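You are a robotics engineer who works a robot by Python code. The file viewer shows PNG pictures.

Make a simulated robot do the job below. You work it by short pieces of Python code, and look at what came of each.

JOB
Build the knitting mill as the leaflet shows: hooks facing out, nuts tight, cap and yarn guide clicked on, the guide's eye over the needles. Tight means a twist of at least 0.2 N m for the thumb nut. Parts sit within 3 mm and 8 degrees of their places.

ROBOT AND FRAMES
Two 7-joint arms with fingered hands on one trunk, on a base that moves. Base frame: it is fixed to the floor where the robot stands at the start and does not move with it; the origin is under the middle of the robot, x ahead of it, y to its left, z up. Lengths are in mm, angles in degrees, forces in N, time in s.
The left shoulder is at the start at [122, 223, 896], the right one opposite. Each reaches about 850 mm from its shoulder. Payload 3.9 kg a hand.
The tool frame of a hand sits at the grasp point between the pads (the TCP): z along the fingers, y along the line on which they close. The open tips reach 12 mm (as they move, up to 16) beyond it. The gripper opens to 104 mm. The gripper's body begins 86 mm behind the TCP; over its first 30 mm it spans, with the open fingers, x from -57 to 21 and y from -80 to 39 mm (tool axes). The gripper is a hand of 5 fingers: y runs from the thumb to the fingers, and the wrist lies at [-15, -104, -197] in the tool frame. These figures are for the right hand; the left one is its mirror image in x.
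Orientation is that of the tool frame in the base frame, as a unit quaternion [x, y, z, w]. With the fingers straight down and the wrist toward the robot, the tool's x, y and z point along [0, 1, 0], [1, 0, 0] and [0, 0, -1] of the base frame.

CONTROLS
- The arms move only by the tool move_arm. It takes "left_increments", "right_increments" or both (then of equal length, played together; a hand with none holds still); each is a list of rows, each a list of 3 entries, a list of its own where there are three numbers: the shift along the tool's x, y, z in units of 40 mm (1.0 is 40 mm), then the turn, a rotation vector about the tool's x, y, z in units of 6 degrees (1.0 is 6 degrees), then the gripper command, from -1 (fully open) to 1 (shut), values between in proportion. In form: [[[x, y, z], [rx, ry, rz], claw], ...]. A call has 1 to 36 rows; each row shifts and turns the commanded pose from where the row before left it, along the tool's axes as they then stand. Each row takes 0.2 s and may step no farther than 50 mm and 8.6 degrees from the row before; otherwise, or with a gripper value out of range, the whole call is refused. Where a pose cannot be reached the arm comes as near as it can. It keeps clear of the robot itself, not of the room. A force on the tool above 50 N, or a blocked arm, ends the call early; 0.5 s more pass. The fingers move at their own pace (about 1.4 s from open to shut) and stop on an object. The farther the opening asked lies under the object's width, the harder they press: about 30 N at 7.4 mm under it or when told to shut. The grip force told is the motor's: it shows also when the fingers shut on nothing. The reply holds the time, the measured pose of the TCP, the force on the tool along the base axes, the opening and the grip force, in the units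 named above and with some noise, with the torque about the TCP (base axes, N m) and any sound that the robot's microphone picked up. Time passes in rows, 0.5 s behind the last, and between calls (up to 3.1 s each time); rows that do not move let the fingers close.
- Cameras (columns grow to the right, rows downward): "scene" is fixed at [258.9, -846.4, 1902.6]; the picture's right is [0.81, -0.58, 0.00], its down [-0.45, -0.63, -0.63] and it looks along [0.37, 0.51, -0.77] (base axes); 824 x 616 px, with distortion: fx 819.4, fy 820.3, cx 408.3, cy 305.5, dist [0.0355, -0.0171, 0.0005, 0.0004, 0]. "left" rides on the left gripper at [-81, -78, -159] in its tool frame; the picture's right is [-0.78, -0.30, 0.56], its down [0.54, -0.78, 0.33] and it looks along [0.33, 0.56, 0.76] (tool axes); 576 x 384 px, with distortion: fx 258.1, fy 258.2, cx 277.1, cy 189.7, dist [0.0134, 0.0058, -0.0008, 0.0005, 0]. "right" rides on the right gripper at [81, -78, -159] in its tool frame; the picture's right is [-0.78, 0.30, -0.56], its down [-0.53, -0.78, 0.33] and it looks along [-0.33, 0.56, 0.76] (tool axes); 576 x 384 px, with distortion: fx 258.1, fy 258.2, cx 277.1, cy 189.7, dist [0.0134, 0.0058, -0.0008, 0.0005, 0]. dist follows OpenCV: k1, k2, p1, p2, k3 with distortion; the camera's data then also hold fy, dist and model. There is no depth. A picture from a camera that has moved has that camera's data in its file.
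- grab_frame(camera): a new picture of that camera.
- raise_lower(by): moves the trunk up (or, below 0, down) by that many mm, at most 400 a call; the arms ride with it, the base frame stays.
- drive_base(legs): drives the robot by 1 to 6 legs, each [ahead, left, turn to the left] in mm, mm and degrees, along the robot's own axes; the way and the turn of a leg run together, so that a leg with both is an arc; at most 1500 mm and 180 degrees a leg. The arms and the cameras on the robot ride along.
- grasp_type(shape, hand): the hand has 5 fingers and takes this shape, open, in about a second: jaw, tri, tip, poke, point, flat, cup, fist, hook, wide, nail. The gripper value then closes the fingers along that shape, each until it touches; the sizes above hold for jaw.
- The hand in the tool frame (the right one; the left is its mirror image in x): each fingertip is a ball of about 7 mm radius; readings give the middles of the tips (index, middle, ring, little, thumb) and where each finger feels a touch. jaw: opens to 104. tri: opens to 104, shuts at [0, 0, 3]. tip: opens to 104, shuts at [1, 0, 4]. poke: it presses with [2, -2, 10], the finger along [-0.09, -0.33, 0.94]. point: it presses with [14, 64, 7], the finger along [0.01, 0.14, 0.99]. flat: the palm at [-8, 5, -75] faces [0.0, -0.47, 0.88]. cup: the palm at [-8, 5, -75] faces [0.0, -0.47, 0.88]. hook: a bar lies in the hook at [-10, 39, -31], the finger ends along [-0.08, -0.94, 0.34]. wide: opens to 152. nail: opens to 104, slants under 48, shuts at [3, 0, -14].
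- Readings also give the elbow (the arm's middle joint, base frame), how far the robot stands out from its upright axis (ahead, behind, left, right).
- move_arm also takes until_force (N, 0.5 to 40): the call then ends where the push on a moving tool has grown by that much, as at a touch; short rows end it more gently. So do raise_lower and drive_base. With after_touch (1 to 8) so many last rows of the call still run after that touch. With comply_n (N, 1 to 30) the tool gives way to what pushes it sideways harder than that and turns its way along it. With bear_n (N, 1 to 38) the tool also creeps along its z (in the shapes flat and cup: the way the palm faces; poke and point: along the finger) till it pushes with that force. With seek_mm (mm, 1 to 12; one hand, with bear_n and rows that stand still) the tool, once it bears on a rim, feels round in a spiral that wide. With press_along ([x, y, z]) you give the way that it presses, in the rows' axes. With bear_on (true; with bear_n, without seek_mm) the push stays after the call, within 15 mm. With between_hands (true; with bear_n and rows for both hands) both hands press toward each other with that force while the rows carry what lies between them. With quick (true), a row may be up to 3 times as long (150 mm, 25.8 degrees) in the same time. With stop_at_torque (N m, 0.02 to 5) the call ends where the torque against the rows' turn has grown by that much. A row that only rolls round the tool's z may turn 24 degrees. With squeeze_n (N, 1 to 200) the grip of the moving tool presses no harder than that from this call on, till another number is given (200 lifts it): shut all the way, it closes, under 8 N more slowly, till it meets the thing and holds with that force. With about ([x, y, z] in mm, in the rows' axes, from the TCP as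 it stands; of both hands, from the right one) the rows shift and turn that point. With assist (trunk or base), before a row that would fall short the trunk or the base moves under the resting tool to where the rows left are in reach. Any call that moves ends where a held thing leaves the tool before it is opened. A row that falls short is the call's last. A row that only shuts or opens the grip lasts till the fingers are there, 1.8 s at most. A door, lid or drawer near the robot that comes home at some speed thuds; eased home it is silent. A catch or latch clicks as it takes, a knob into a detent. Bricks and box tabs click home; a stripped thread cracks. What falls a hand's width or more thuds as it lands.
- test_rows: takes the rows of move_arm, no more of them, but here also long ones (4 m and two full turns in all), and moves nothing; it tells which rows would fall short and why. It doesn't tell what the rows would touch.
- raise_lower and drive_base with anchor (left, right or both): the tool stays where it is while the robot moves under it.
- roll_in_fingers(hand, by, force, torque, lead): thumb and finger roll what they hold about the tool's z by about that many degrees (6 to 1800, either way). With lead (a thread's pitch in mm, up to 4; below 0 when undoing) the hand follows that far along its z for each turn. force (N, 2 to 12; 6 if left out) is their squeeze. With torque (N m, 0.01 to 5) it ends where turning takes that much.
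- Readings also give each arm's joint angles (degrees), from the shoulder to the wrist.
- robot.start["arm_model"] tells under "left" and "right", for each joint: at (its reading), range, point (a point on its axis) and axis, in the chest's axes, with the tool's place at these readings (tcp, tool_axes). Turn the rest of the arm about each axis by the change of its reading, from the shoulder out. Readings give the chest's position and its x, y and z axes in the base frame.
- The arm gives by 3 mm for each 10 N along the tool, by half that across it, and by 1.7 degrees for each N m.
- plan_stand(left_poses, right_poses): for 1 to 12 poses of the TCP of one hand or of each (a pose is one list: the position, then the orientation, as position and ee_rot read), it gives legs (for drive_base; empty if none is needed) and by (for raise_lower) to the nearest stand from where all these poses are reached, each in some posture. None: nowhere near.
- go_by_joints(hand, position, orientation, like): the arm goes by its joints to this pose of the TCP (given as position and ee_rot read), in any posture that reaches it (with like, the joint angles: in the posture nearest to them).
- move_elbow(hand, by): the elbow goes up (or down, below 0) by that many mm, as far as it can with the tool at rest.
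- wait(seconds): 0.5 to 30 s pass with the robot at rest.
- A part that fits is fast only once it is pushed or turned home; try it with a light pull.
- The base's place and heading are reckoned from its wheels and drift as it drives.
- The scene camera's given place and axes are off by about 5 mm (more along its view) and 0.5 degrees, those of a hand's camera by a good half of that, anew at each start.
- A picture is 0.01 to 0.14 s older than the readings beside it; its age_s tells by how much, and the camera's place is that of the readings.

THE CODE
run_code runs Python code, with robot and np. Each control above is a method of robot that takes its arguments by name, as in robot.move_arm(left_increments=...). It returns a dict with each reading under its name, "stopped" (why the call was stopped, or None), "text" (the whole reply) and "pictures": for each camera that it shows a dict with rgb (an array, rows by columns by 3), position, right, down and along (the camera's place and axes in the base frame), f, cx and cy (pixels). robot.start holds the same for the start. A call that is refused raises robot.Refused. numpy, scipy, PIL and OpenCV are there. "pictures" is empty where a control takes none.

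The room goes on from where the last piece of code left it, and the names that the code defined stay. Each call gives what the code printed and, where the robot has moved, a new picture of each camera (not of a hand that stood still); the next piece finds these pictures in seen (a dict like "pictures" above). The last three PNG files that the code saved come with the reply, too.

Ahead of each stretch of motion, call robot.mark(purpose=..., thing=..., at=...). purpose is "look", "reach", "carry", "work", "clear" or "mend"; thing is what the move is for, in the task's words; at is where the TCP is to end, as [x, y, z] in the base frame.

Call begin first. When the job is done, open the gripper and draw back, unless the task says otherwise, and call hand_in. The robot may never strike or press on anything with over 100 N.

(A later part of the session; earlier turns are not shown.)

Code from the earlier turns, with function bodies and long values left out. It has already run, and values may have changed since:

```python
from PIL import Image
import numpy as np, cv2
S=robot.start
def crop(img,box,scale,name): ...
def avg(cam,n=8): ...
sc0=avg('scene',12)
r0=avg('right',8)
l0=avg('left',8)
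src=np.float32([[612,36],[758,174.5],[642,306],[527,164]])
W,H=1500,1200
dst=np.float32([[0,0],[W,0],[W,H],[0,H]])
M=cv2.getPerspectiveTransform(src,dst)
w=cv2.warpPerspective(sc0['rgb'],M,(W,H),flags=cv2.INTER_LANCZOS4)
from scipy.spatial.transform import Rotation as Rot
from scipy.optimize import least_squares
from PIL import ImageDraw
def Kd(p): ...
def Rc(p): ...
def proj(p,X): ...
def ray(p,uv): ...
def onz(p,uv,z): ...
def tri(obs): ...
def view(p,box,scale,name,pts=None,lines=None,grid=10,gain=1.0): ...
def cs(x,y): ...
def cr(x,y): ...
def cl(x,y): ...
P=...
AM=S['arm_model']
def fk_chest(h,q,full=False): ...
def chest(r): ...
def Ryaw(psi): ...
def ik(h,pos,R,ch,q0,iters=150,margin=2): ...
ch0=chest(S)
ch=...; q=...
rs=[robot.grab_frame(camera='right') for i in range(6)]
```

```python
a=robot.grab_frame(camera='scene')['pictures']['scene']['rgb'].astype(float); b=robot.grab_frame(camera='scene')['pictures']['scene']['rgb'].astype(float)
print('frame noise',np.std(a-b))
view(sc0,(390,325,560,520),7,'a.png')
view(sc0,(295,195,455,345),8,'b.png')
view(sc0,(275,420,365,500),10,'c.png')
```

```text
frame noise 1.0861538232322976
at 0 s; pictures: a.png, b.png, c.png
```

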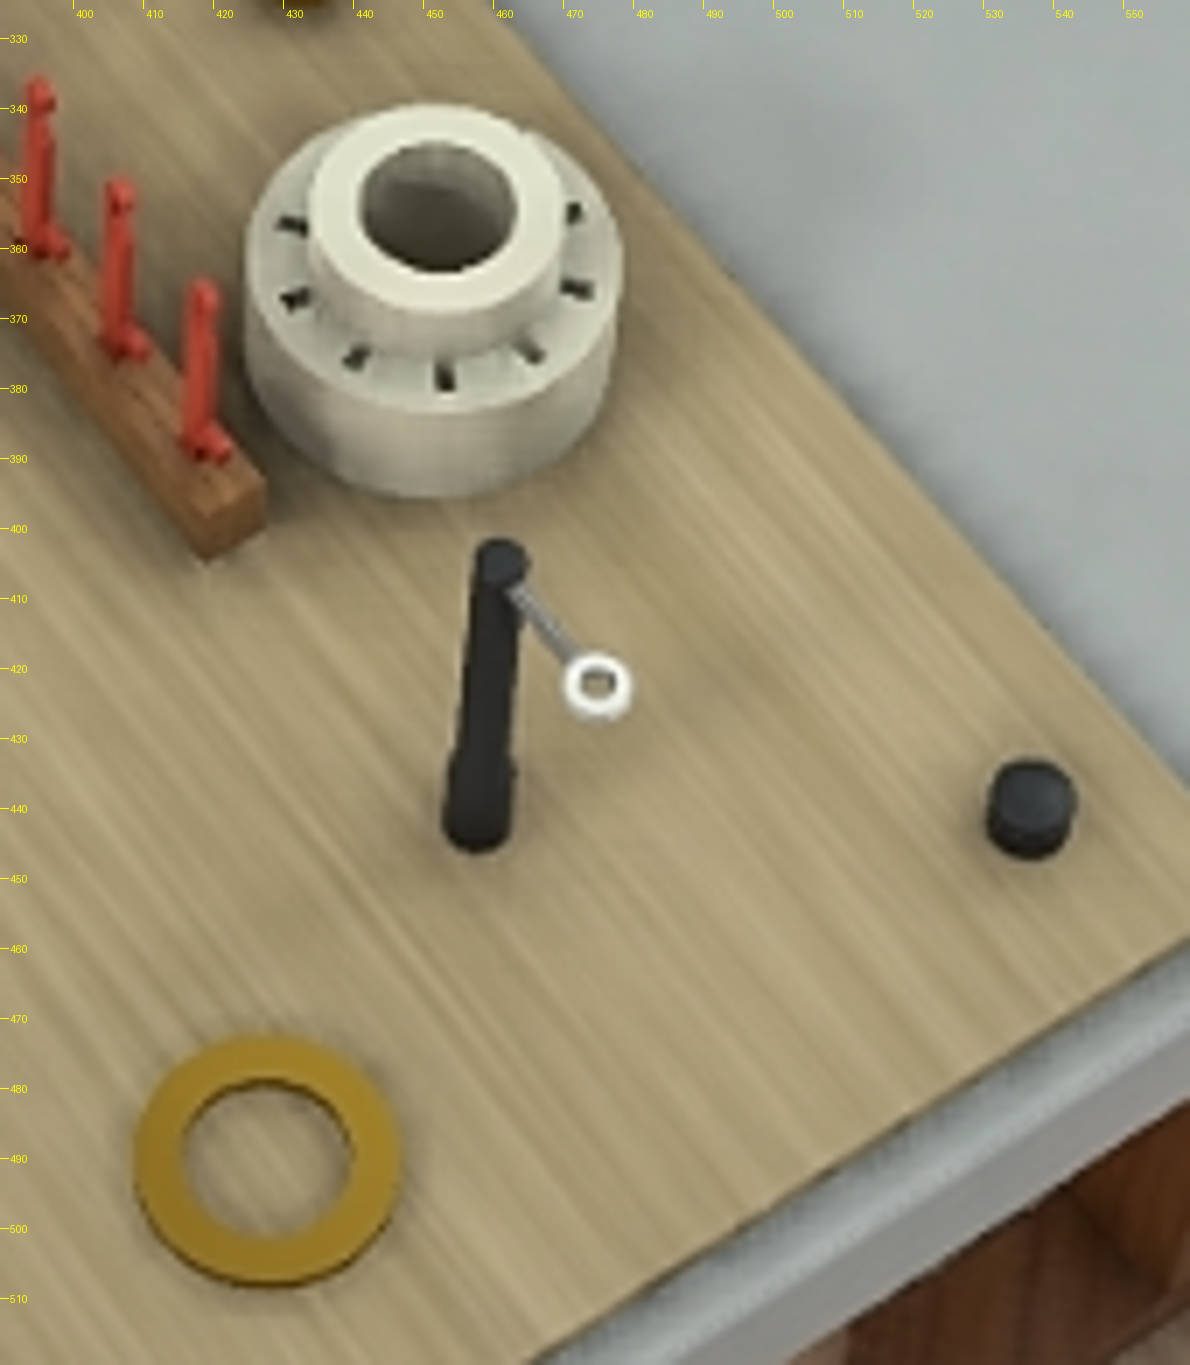

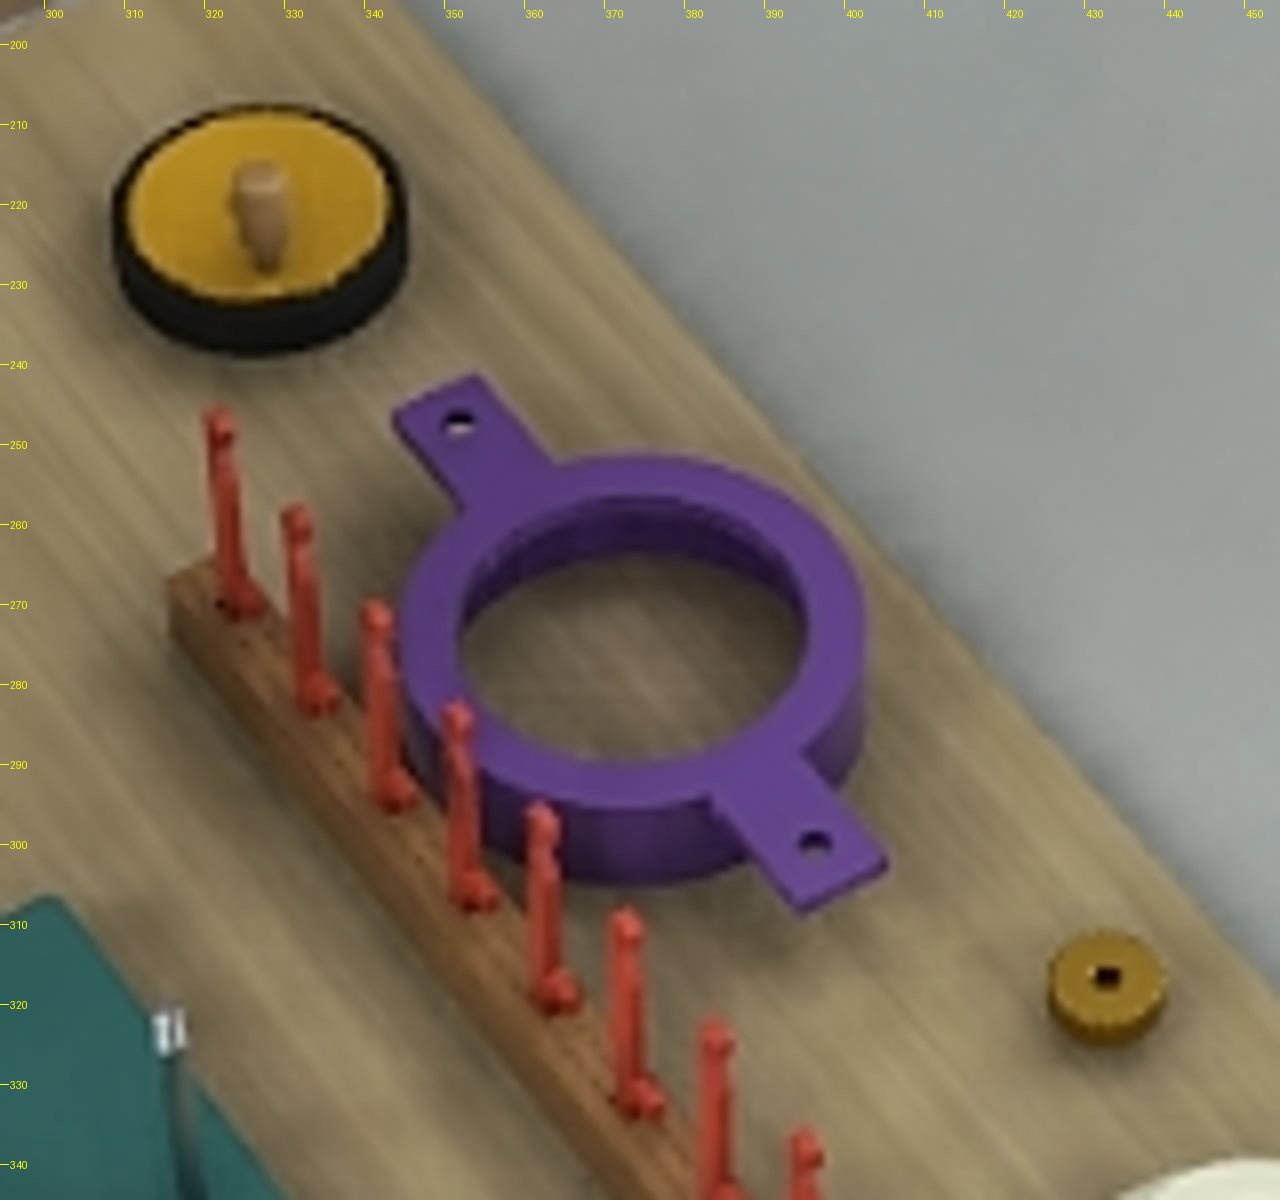

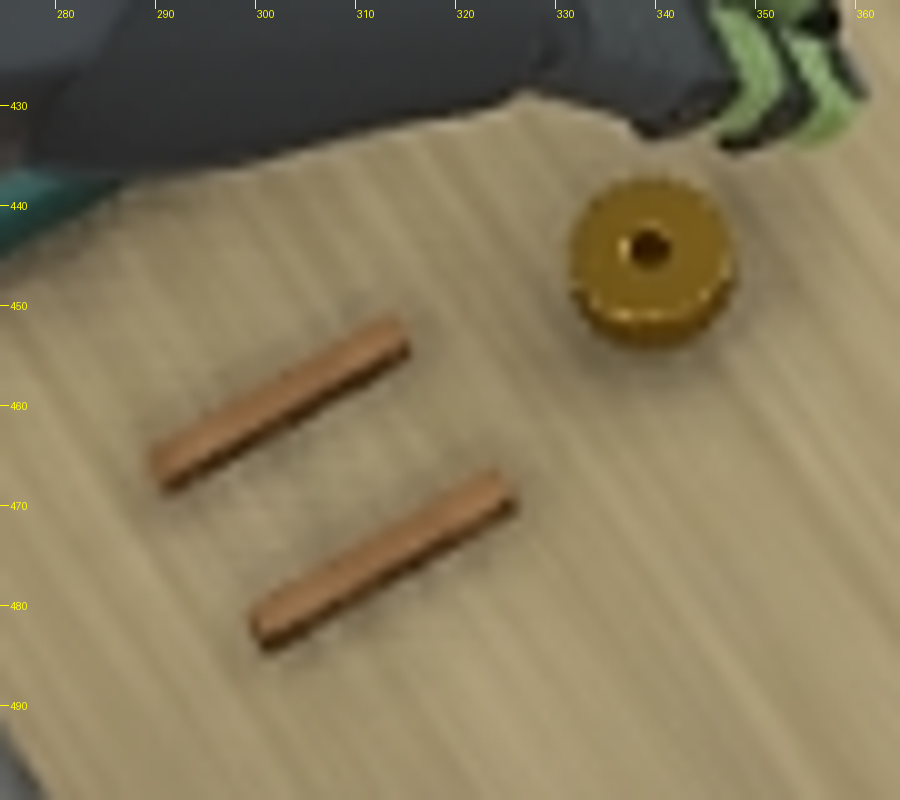

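```python
from scipy.spatial.transform import Slerp
from scipy.ndimage import gaussian_filter1d, map_coordinates
ST=dict(S); LOG=[]
def upd(r):
    for k,v in r.items():
        if k not in('pictures',): ST[k]=v
    return r
def pose(h): return np.array(ST[h+'_position'],float),Rot.from_quat(ST[h+'_ee_rot']).as_matrix()
def yaw(R): return np.degrees(np.arctan2(R[1,1],R[0,1]))
def gv(w): return float(np.clip(1-2*w/104,-1,1))
G={'left':-1.0,'right':-1.0}
def mkpath(p0,R0,wps,v=38,w=7.0,sm=0.7,nmin=1):
    # wps: list of (pos,R[,speed]); gives the poses at the row ends, with rounded corners and eased ends
    P=[np.array(p0,float)];Rs=[R0];T=[0.]
    for wp in wps:
        p=np.array(wp[0],float);R=wp[1] if wp[1] is not None else Rs[-1]; vv=wp[2] if len(wp)>2 else v
        d=max(np.linalg.norm(p-P[-1])/vv,np.degrees(Rot.from_matrix(R@Rs[-1].T).magnitude())/w,1e-3)
        P.append(p);Rs.append(R);T.append(T[-1]+d)
    T=np.array(T);P=np.array(P); pad=2*sm
    n=max(nmin,int(np.ceil(T[-1]+2*pad*0.6)))
    tt=np.linspace(-pad*3,T[-1]+pad*3,2000); dt=tt[1]-tt[0]; tc=np.clip(tt,0,T[-1])
    Pd=np.stack([np.interp(tc,T,P[:,i]) for i in range(3)],1)
    Q=Slerp(T,Rot.from_matrix(np.array(Rs)))(tc).as_quat()
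    for i in range(1,len(Q)):
        if Q[i]@Q[i-1]<0: Q[i]*=-1
    if sm>0:
        Pd=gaussian_filter1d(Pd,sm/dt,axis=0,mode='nearest');Q=gaussian_filter1d(Q,sm/dt,axis=0,mode='nearest')
    ts=np.linspace(-pad*0.6,T[-1]+pad*0.6,n+1)[1:]
    out=[]
    for t in ts[:-1]:
        i=np.argmin(abs(tt-t)); out.append((Pd[i],Rot.from_quat(Q[i]).as_matrix()))
    out.append((P[-1],Rs[-1]))
    return out
def torows(p0,R0,poses,g):
    rows=[];p=np.array(p0,float);R=R0
    for i,(pn,Rn) in enumerate(poses):
        gi=g[i] if hasattr(g,'__len__') else g
        rows.append([(R.T@(pn-p)/40).tolist(),(np.degrees(Rot.from_matrix(R.T@Rn).as_rotvec())/6).tolist(),float(gi)])
        p,R=pn,Rn
    return rows
def plan(h,wps,g=None,gfrom=0,**k):
    p0,R0=pose(h); ps=mkpath(p0,R0,wps,**k)
    gs=[G[h] if (g is None or i<gfrom) else g for i in range(len(ps))]
    return torows(p0,R0,ps,gs)
def show(h):
    p,R=pose(h); tilt=np.degrees(np.arccos(-R[2,2]))
    print(h,'pos',p,'yaw %.1f tilt %.1f'%(yaw(R),tilt),'F',ST[h+'_wrist_force'],'T',ST[h+'_wrist_torque'],'w',ST[h+'_gripper_width'],'grip',ST[h+'_finger_force'],'q',ST[h+'_joint angles'],'stop',ST['stopped'])
def extra(r):
    ls=[l for l in r['text'].split('\n') if not any(l.startswith(s) for s in('time','left_position','right_position','left_ee','right_ee','left_wrist','right_wrist','left_grip','right_grip','left_finger_f','right_finger_f','left_fingertips','right_fingertips','left_shape','right_shape','left_joint','right_joint','left_elbow','right_elbow','trunk travel','robot x','stands','chest'))]
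    if ls: print('  >>',' | '.join(ls))
def run(h,rows,**k):
    r=robot.move_arm(**{h+'_increments':rows},**k); upd(r); G[h]=rows[-1][2]; show(h); extra(r); return r
def go(h,wps,g=None,gfrom=0,kw={},**k): return run(h,plan(h,wps,g,gfrom,**k),**kw)
def test(h,wps,**k):
    r=robot.test_rows(**{h+'_increments':plan(h,wps,**k)}); print(r['text']); return r
def shape(h,s):
    r=upd(robot.grasp_type(shape=s,hand=h)); G[h]=-1.0; print(r[h+'_fingertips']); extra(r); return r
PIC={}
def snap(name,cam,n=4):
    p=avg(cam,n); p['cam']=cam
    if cam!='scene': p['tcp']=pose(cam); p['tips']=np.array(ST[cam+'_fingertips']); p['w']=ST[cam+'_gripper_width']
    PIC[name]=p; return p
for n,p,c in(('sc0',sc0,'scene'),('r0',r0,'right'),('l0',l0,'left')):
    p['cam']=c; PIC[n]=p
    if c!='scene': p['tcp']=pose(c)
tgt=np.array([592,-394,830.])
test('right',[(tgt,Ryaw(-25)),(tgt-[0,0,60],None)])
robot.mark(purpose='reach',thing='washer',at=tgt.tolist())
shape('right','nail')
r=go('right',[(tgt+[-15,0,50],Ryaw(-25)),(tgt,None)],g=gv(22))
print(r['text'])
p=snap('r1','right')
view(p,(130,100,430,384),4,'a.png',grid=20)
```

```text
every row is in reach
right fingertips at the last pose, as now bent (base frame): [[645.0, -412.0, 768.0], [639.0, -428.0, 767.0], [632.0, -443.0, 771.0], [624.0, -456.0, 790.0], [537.0, -368.0, 769.0]]
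[[1.5, 58.2, 3.7], [-9.6, -4.1, -41.7], [-25.6, -7.8, -50.3], [-37.2, -9.7, -55.4], [0.2, -59.0, 2.6]]
right pos [ 588.7 -390.6  833.8] yaw -24.9 tilt 0.2 F [-0.3, -1.1, -0.2] T [-0.05, -0.01, 0.02] w 22.1 grip 0.1 q [130.9, 69.6, -85.4, 106.4, -110.9, 89.8, -121.4] stop None
  >> right joints allow a turn about the tool's z of: [120.0, -40.0]
time: 4.0
left_position: [598.4, 135.9, 1020.0]
left_ee_rot: [0.707, 0.707, -0.001, -0.002]
left_wrist_force: [-0.3, 0.1, -0.4]
left_wrist_torque: [0.0, 0.02, -0.04]
left_gripper_width: 103.8
left_finger_force: 0.1
left_shape: jaw
left_fingertips: [[-6.2, 58.0, 3.0], [11.6, 58.9, 4.3], [28.7, 59.7, 0.0], [43.7, 57.2, -18.6], [0.2, -58.9, 1.8]]
left_joint angles: [132.1, 24.7, -52.9, 83.7, 68.0, -115.6, 48.4]
left_elbow: [408.5, 345.3, 1002.9]
right_position: [588.7, -390.6, 833.8]
right_ee_rot: [0.843, 0.538, -0.001, 0.001]
right_wrist_force: [-0.3, -1.1, -0.2]
right_wrist_torque: [-0.05, -0.01, 0.02]
right_gripper_width: 22.1
right_finger_force: 0.1
right_shape: nail
right_fingertips: [[2.0, 18.9, -13.5], [-8.6, -3.7, -46.2], [-25.0, -6.8, -55.4], [-36.2, -8.1, -62.3], [2.1, -19.1, -14.1]]
right_joint angles: [130.9, 69.6, -85.4, 106.4, -110.9, 89.8, -121.4]
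right_elbow: [249.7, -522.1, 935.2]
right joints allow a turn about the tool's z of: [120.0, -40.0]
trunk travel left (down, up): [-50.0, 341.0]
robot x, y, heading: [-1.9, -1.9, -0.3]
stands out: [675.0, 457.0, 425.0, 592.0]
chest position: [89.3, -1.2, 909.7]
chest axes: [[0.9149, 0.0005, -0.4036], [0.0, 1.0, 0.0011], [0.4036, -0.001, 0.9149]]
at 4 s; pictures: scene, right, a.png
```

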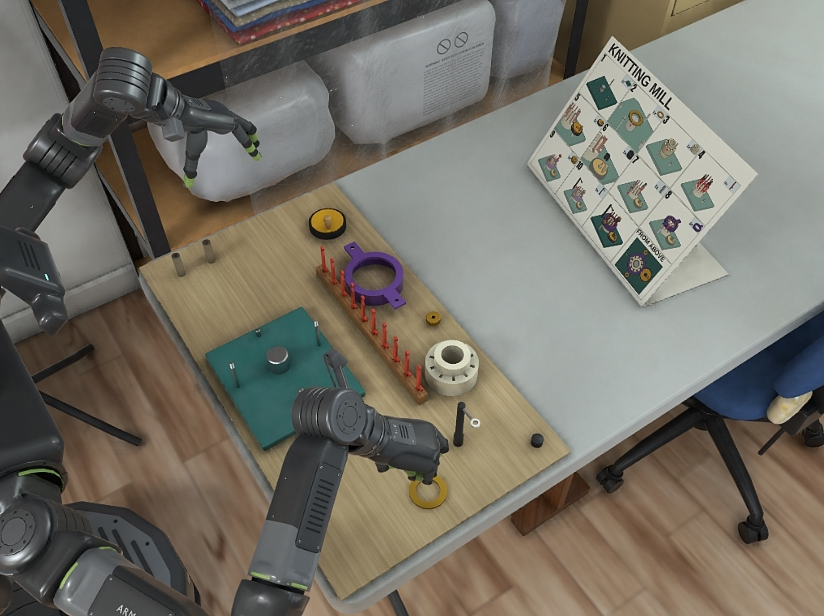

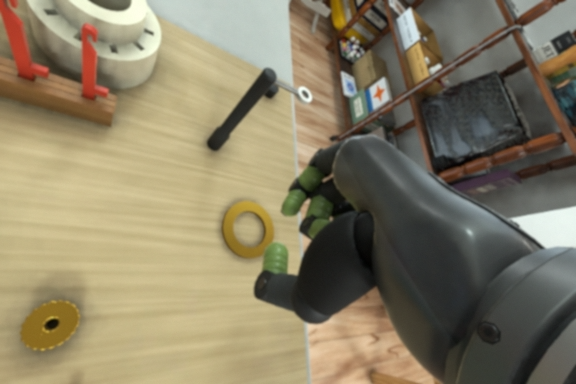

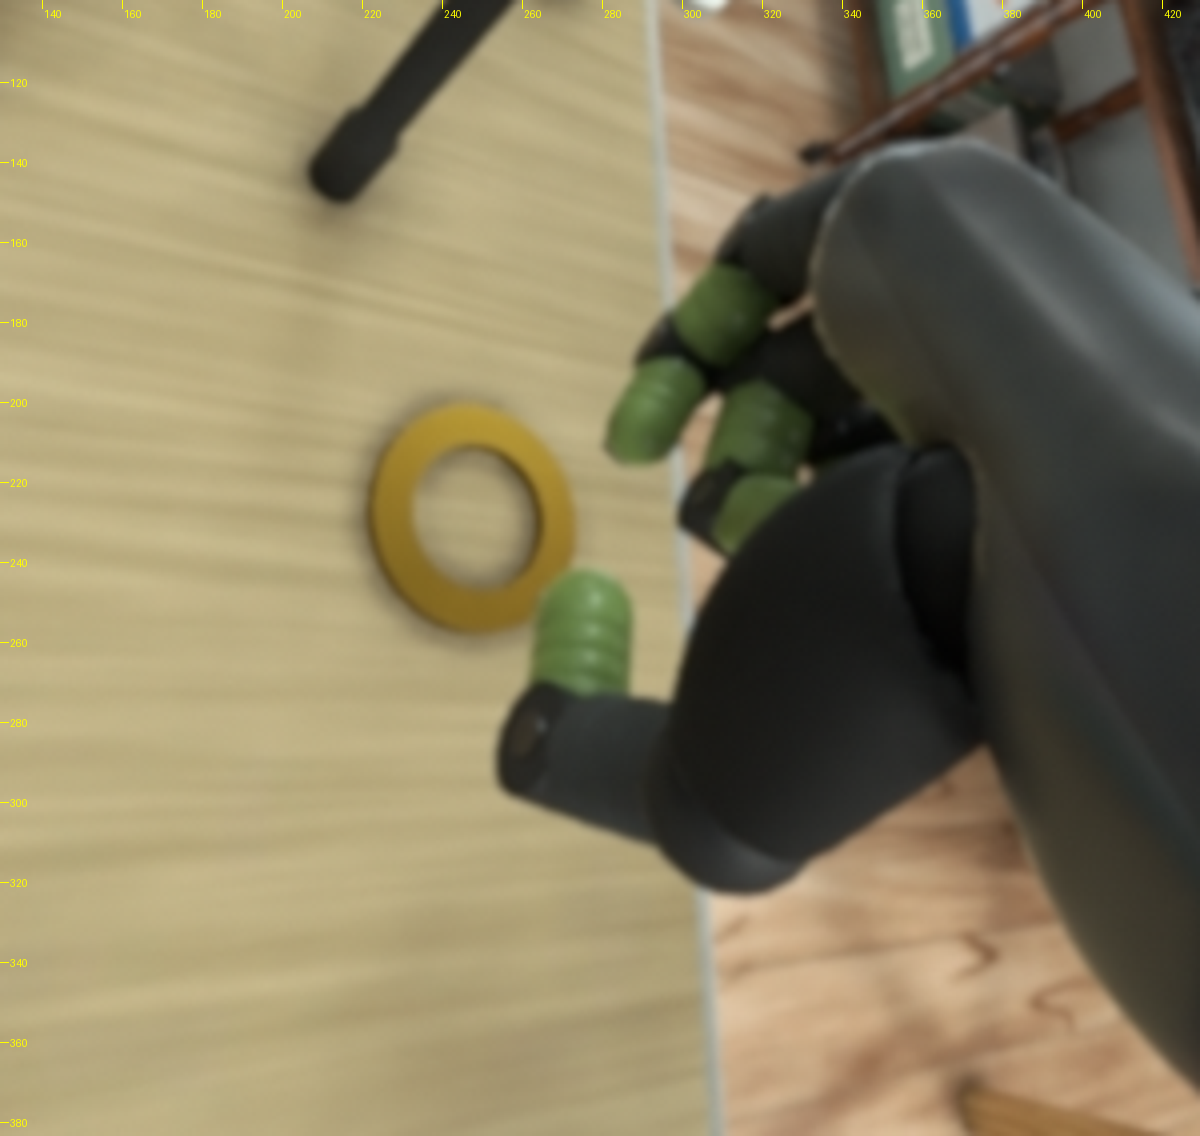

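```python
print(r['pictures']['right']['position'],PIC['r1']['position'],seen['right']['position'])
for n in('r0','r1','l0'):
    p=PIC[n]; t,R=p['tcp']; print(n,R.T@(p['position']-t)); print(np.array2string(Rc(p)@R,precision=4))
p,R=fk_chest('right',ST['right_joint angles']); ch=chest(ST); print(ch[1]@p+ch[0])
q=robot.grab_frame(camera='right'); print(q['text'],q['taken'],q['pictures']['right']['position'])
snap('sc1','scene',8)
view(PIC['r1'],(0,0,180,140),7,'a.png')
view(PIC['sc1'],(195,295,375,460),7,'b.png')
view(PIC['r0'],(0,0,180,230),6,'c.png')
```

```text
Traceback (most recent call last):
  File "code7", line 2, in <module>
    print(r['pictures']['right']['position'],PIC['r1']['position'],seen['right']['position'])
          ~~~~~~~~~~~~~^^^^^^^^^
KeyError: 'right'
at 4 s; pictures: none, as the robot has not moved
```

```python
print(r['pictures'].keys(),PIC['r1']['position'],seen['right']['position'])
for n in('r0','r1','l0'):
    p=PIC[n]; t,R=p['tcp']; print(n,R.T@(p['position']-t)); print(np.array2string(Rc(p)@R,precision=4))
p,R=fk_chest('right',ST['right_joint angles']); ch=chest(ST); print(ch[1]@p+ch[0])
q=robot.grab_frame(camera='right'); print(q['text'],q['taken'],q['pictures']['right']['position'])
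snap('sc1','scene',8)
view(PIC['r1'],(0,0,180,140),7,'a.png')
view(PIC['sc1'],(195,295,375,460),7,'b.png')
view(PIC['r0'],(0,0,180,230),6,'c.png')
```

```text
dict_keys([]) [ 551.7 -283.3  993. ] [ 551.7 -283.3  993. ]
r0 [  80.18  -78.48 -159.02]
[[-0.7763  0.2972 -0.556 ]
 [-0.5346 -0.7777  0.3307]
 [-0.3341  0.5539  0.7626]]
r1 [  81.3   -78.65 -159.47]
[[-0.7759  0.2949 -0.5577]
 [-0.5345 -0.7769  0.3328]
 [-0.3351  0.5563  0.7604]]
l0 [ -82.13  -77.53 -161.17]
[[-0.7753 -0.2949  0.5585]
 [ 0.5344 -0.7776  0.3312]
 [ 0.3366  0.5553  0.7605]]
[ 585.65 -389.82  836.59]
taken  [ 551.7 -283.3  993. ]
at 4 s; pictures: a.png, b.png, c.png
```

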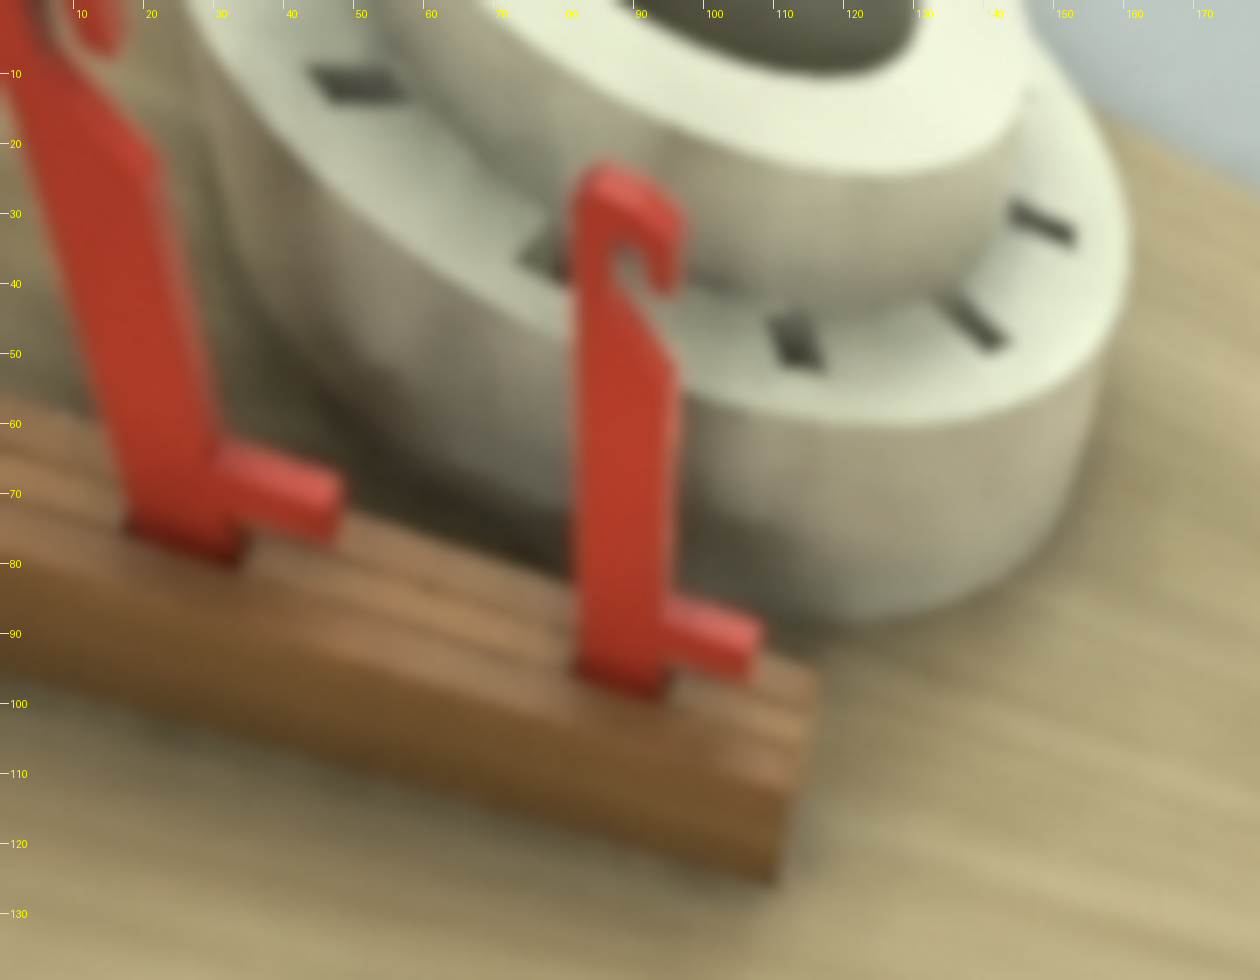

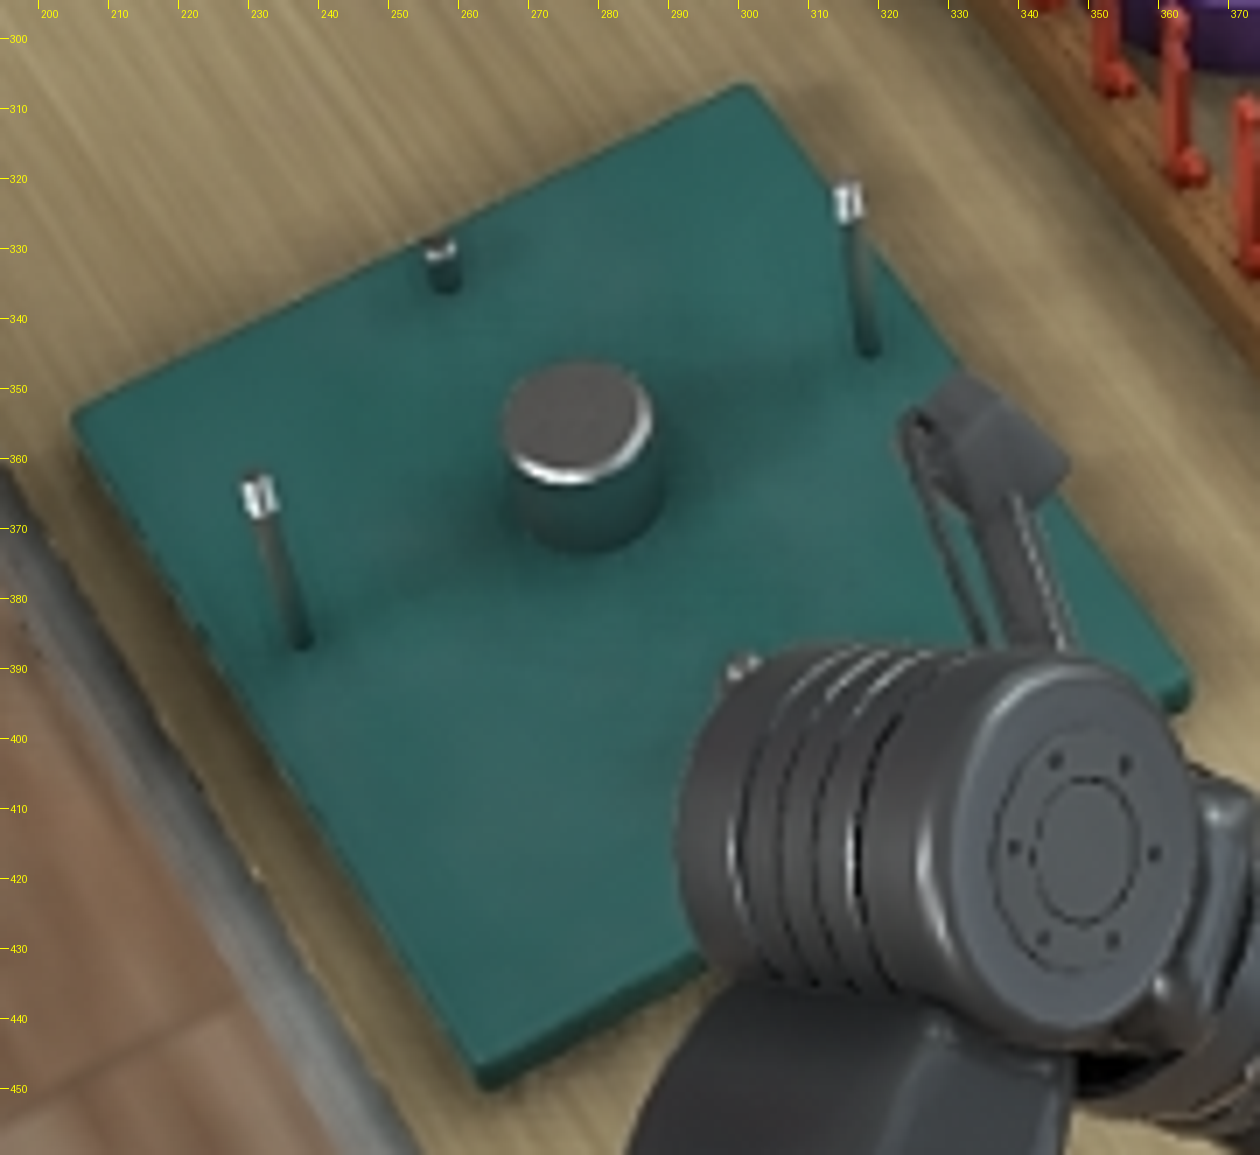

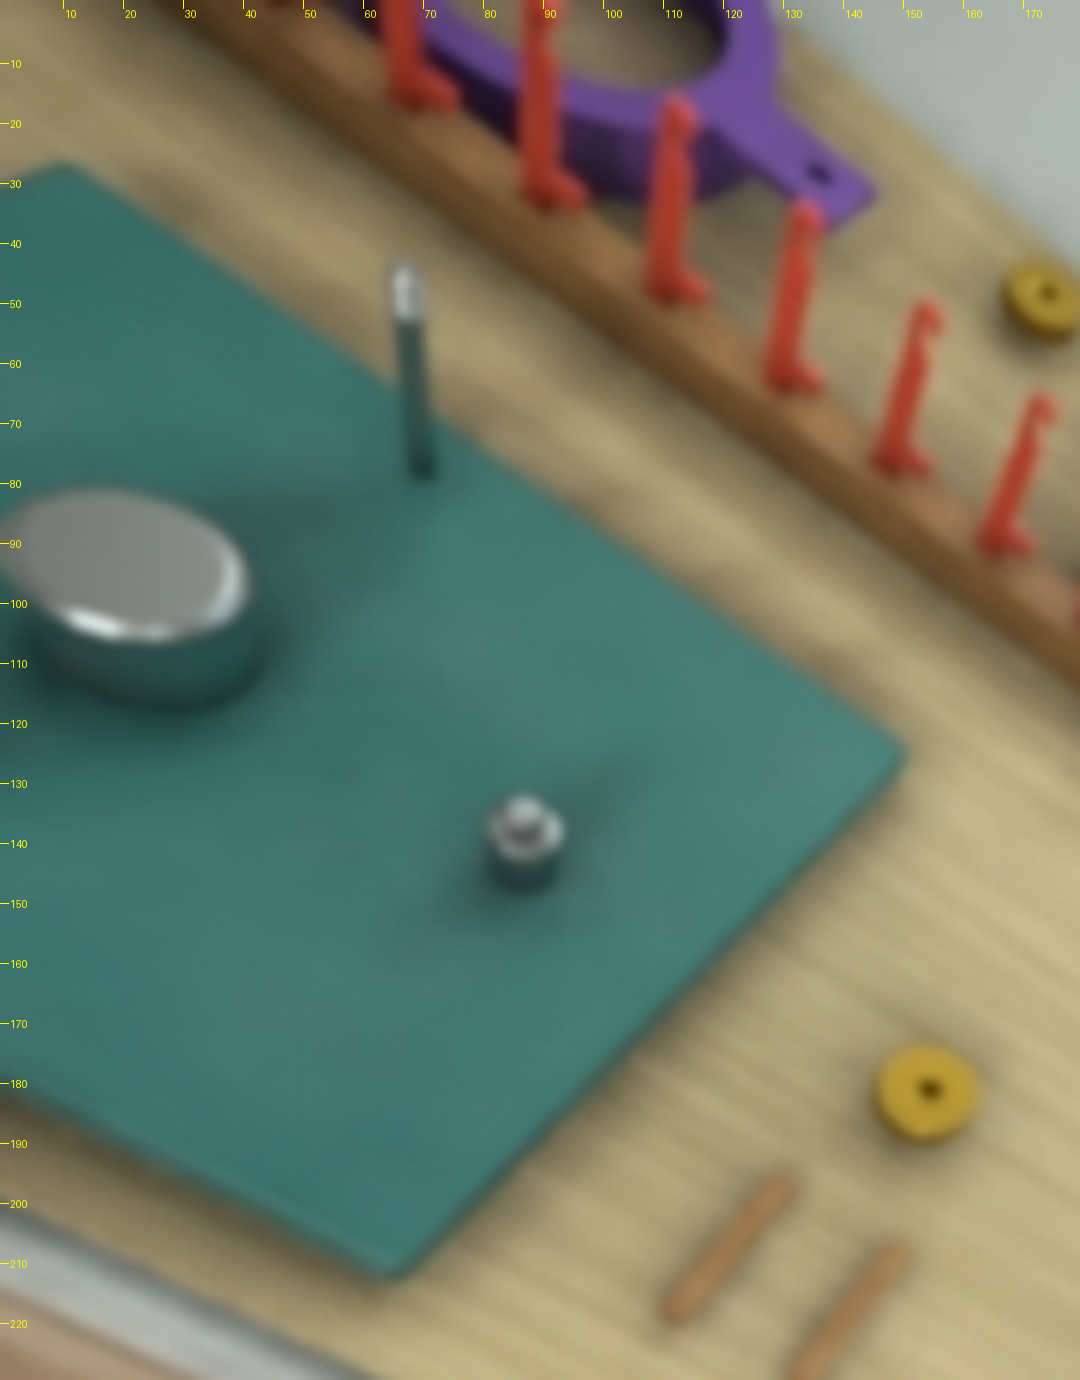

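```python
import time
CAL={'scene':np.zeros(6),'right':np.zeros(6),'left':np.zeros(6)}
PD={}
def corr(p,d,e=None):
    R=Rc(p); q=dict(p)
    if e is not None: d=d+e
    q['position']=p['position']+R.T@d[:3]
    Rn=Rot.from_rotvec(np.radians(d[3:])).as_matrix()@R
    q['right'],q['down'],q['along']=Rn; return q
def C(n): return corr(PIC[n],CAL[PIC[n]['cam']],PD.get(n))
def circ(c,r,a0=0,a1=360,n=48):
    a=np.radians(np.linspace(a0,a1,n)); return np.c_[c[0]+r*np.cos(a),c[1]+r*np.sin(a),np.full(n,c[2])]
def lin(p):
    if 'flt' not in p: p['flt']=p['rgb'].astype(float)
    return p['flt']
def edges(p,X,half=3.0,minG=6,sign=None):
    uv=proj(p,X); t=np.gradient(uv,axis=0); t/=np.linalg.norm(t,axis=1,keepdims=True)+1e-9; nn=np.c_[t[:,1],-t[:,0]]
    s=np.arange(-half-1,half+1.01,.25); img=p['rgb'].astype(float); out=[]
    H,W=img.shape[:2]
    for u,n_,t_ in zip(uv,nn,t):
        if not(half+2<u[0]<W-half-3 and half+2<u[1]<H-half-3): continue
        prof=0
        for o in(-.7,0,.7):
            pts=u+s[:,None]*n_+o*t_
            prof=prof+np.stack([map_coordinates(img[:,:,c],[pts[:,1],pts[:,0]],order=1) for c in range(3)],1)/3
        gq=gaussian_filter1d(prof,2.2,axis=0,order=1,mode='nearest')*4
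        g=np.linalg.norm(gq,axis=1) if sign is None else gq@np.array(sign,float)
        i=4+np.argmax(g[4:-4])
        if g[i]<minG or i in(4,len(s)-5): continue
        d=(g[i-1]-g[i+1])/(2*(g[i-1]-2*g[i]+g[i+1])-1e-9)
        out.append(u+(s[i]+.25*d)*n_)
    return np.array(out).reshape(-1,2)
def circres(p,uv,c,r):
    X=np.atleast_2d(onz(p,uv,c[2])); d=X[:,:2]-c[:2]; L=np.linalg.norm(d,axis=1); e=d/L[:,None]
    Y=np.c_[c[:2]+e*r,np.full(len(e),c[2])]; a=proj(p,Y); tt=proj(p,Y+.1*np.c_[-e[:,1],e[:,0],0*L])-a
    tt/=np.linalg.norm(tt,axis=1,keepdims=True); dd=uv-a
    return dd[:,0]*tt[:,1]-dd[:,1]*tt[:,0]
def arc(p,c,kind,span=200):
    a=np.degrees(np.arctan2(c[1]-p['position'][1],c[0]-p['position'][0]))
    return {'far':(a-span/2,a+span/2),'near':(a+180-span/2,a+180+span/2),'all':(0,352.5)}[kind]
def fitcirc(p,c,r,kind='all',fixr=False,half=3,span=200,it=3,a=None,sign=None,minG=6):
    c=np.array(c,float)
    for k in range(it):
        aa=a if a is not None else arc(p,c,kind,span)
        uv=edges(p,circ(c,r,*aa),half if k==0 else min(half,2),minG,sign)
        f=lambda x:circres(p,uv,np.r_[x[:2],c[2]],r if fixr else x[2])
        o=least_squares(f,np.r_[c[:2]] if fixr else np.r_[c[:2],r],loss='cauchy',f_scale=.3)
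        c[:2]=o.x[:2]
        if not fixr: r=o.x[2]
    return c,r,uv[np.abs(o.fun)<.7],np.median(np.abs(o.fun))
def mark_uv(im,box,scale,uv,col='magenta'):
    d=ImageDraw.Draw(im)
    for u,v in uv:
        x,y=(u-box[0]+.5)*scale,(v-box[1]+.5)*scale; d.ellipse([x-1.2,y-1.2,x+1.2,y+1.2],fill=col)
# name: z, r, kind, {picture: centre pixel}
CI={'wO':(772,28.5,'far',{'sc0':(427.5,489.8),'r0':(237.5,194),'r1':(247.7,228.7)}),
'wI':(772,18.3,'near',{'sc0':(427.5,489.8),'r0':(237.5,194),'r1':(247.7,228.7)}),
'cI':(824,18,'all',{'sc0':(451.9,353.8),'r0':(218,81.8)}),
'cN':(824,29,'all',{'sc0':(451.9,353.8),'r0':(218,81.8)}),
'nB':(785,12.5,'far',{'sc0':(339.3,444.2),'r0':(154.2,181),'r1':(52,324)}),
'camI':(798,37.5,'near',{'sc0':(373.5,272.5),'l0':(402,122)}),
'wh':(795,28,'all',{'sc0':(326.6,219.8),'l0':(313.6,177.3)}),
}
ED=[];ims=[]
for k,(z,r_,kind,obs) in CI.items():
    for n,uv in obs.items():
        p=C(n); c0=onz(p,uv,z); c,rr,e,res=fitcirc(p,c0,r_,kind,half=2.5)
        print(k,n,c,round(rr,2),len(e),round(res,2)); ED.append((k,n,e))
        u=proj(p,c)[0]; box=(int(u[0]-40),int(u[1]-40),int(u[0]+40),int(u[1]+40))
        im=view(p,box,3.5,None,grid=0); mark_uv(im,box,3.5,e); ims.append(im)
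def sheet(ims,nc,name):
    w,h=max(i.width for i in ims),max(i.height for i in ims); o=Image.new('RGB',(w*nc,h*((len(ims)+nc-1)//nc)))
    for i,im in enumerate(ims): o.paste(im,(i%nc*w,i//nc*h))
    o.save(name)
sheet(ims,5,'a.png')
p=C('r1'); t,R=p['tcp']
view(p,(180,50,340,290),5,'b.png',pts=t+p['tips']@R.T)
view(C('r0'),(160,40,320,240),6,'c.png')
```

```text
wO sc0 [ 615.1  -401.41  772.  ] 28.79 46 0.11
wO r0 [ 609.94 -405.39  772.  ] 28.17 48 0.05
wO r1 [ 610.44 -404.51  772.  ] 28.12 41 0.08
wI sc0 [ 614.91 -401.93  772.  ] 18.06 44 0.12
wI r0 [ 609.3  -405.43  772.  ] 18.2 48 0.07
wI r1 [ 610.38 -404.11  772.  ] 17.84 45 0.06
cI sc0 [ 773.88 -252.66  824.  ] 18.39 48 0.07
cI r0 [ 767.56 -257.75  824.  ] 17.39 48 0.05
cN sc0 [ 773.91 -252.62  824.  ] 29.7 43 0.07
cN r0 [ 767.36 -257.79  824.  ] 29.85 44 0.07
nB sc0 [ 545.76 -265.35  785.  ] 12.4 48 0.06
nB r0 [ 539.81 -269.48  785.  ] 11.69 47 0.07
nB r1 [ 542.51 -269.5   785.  ] 11.48 36 0.34
camI sc0 [781.46 -13.25 798.  ] 39.76 45 0.06
camI l0 [775.02 -17.03 798.  ] 39.06 42 0.08
wh sc0 [786.24 152.42 795.  ] 31.02 48 0.06
wh l0 [778.5  147.95 795.  ] 30.07 48 0.06
at 4 s; pictures: a.png, b.png, c.png
```

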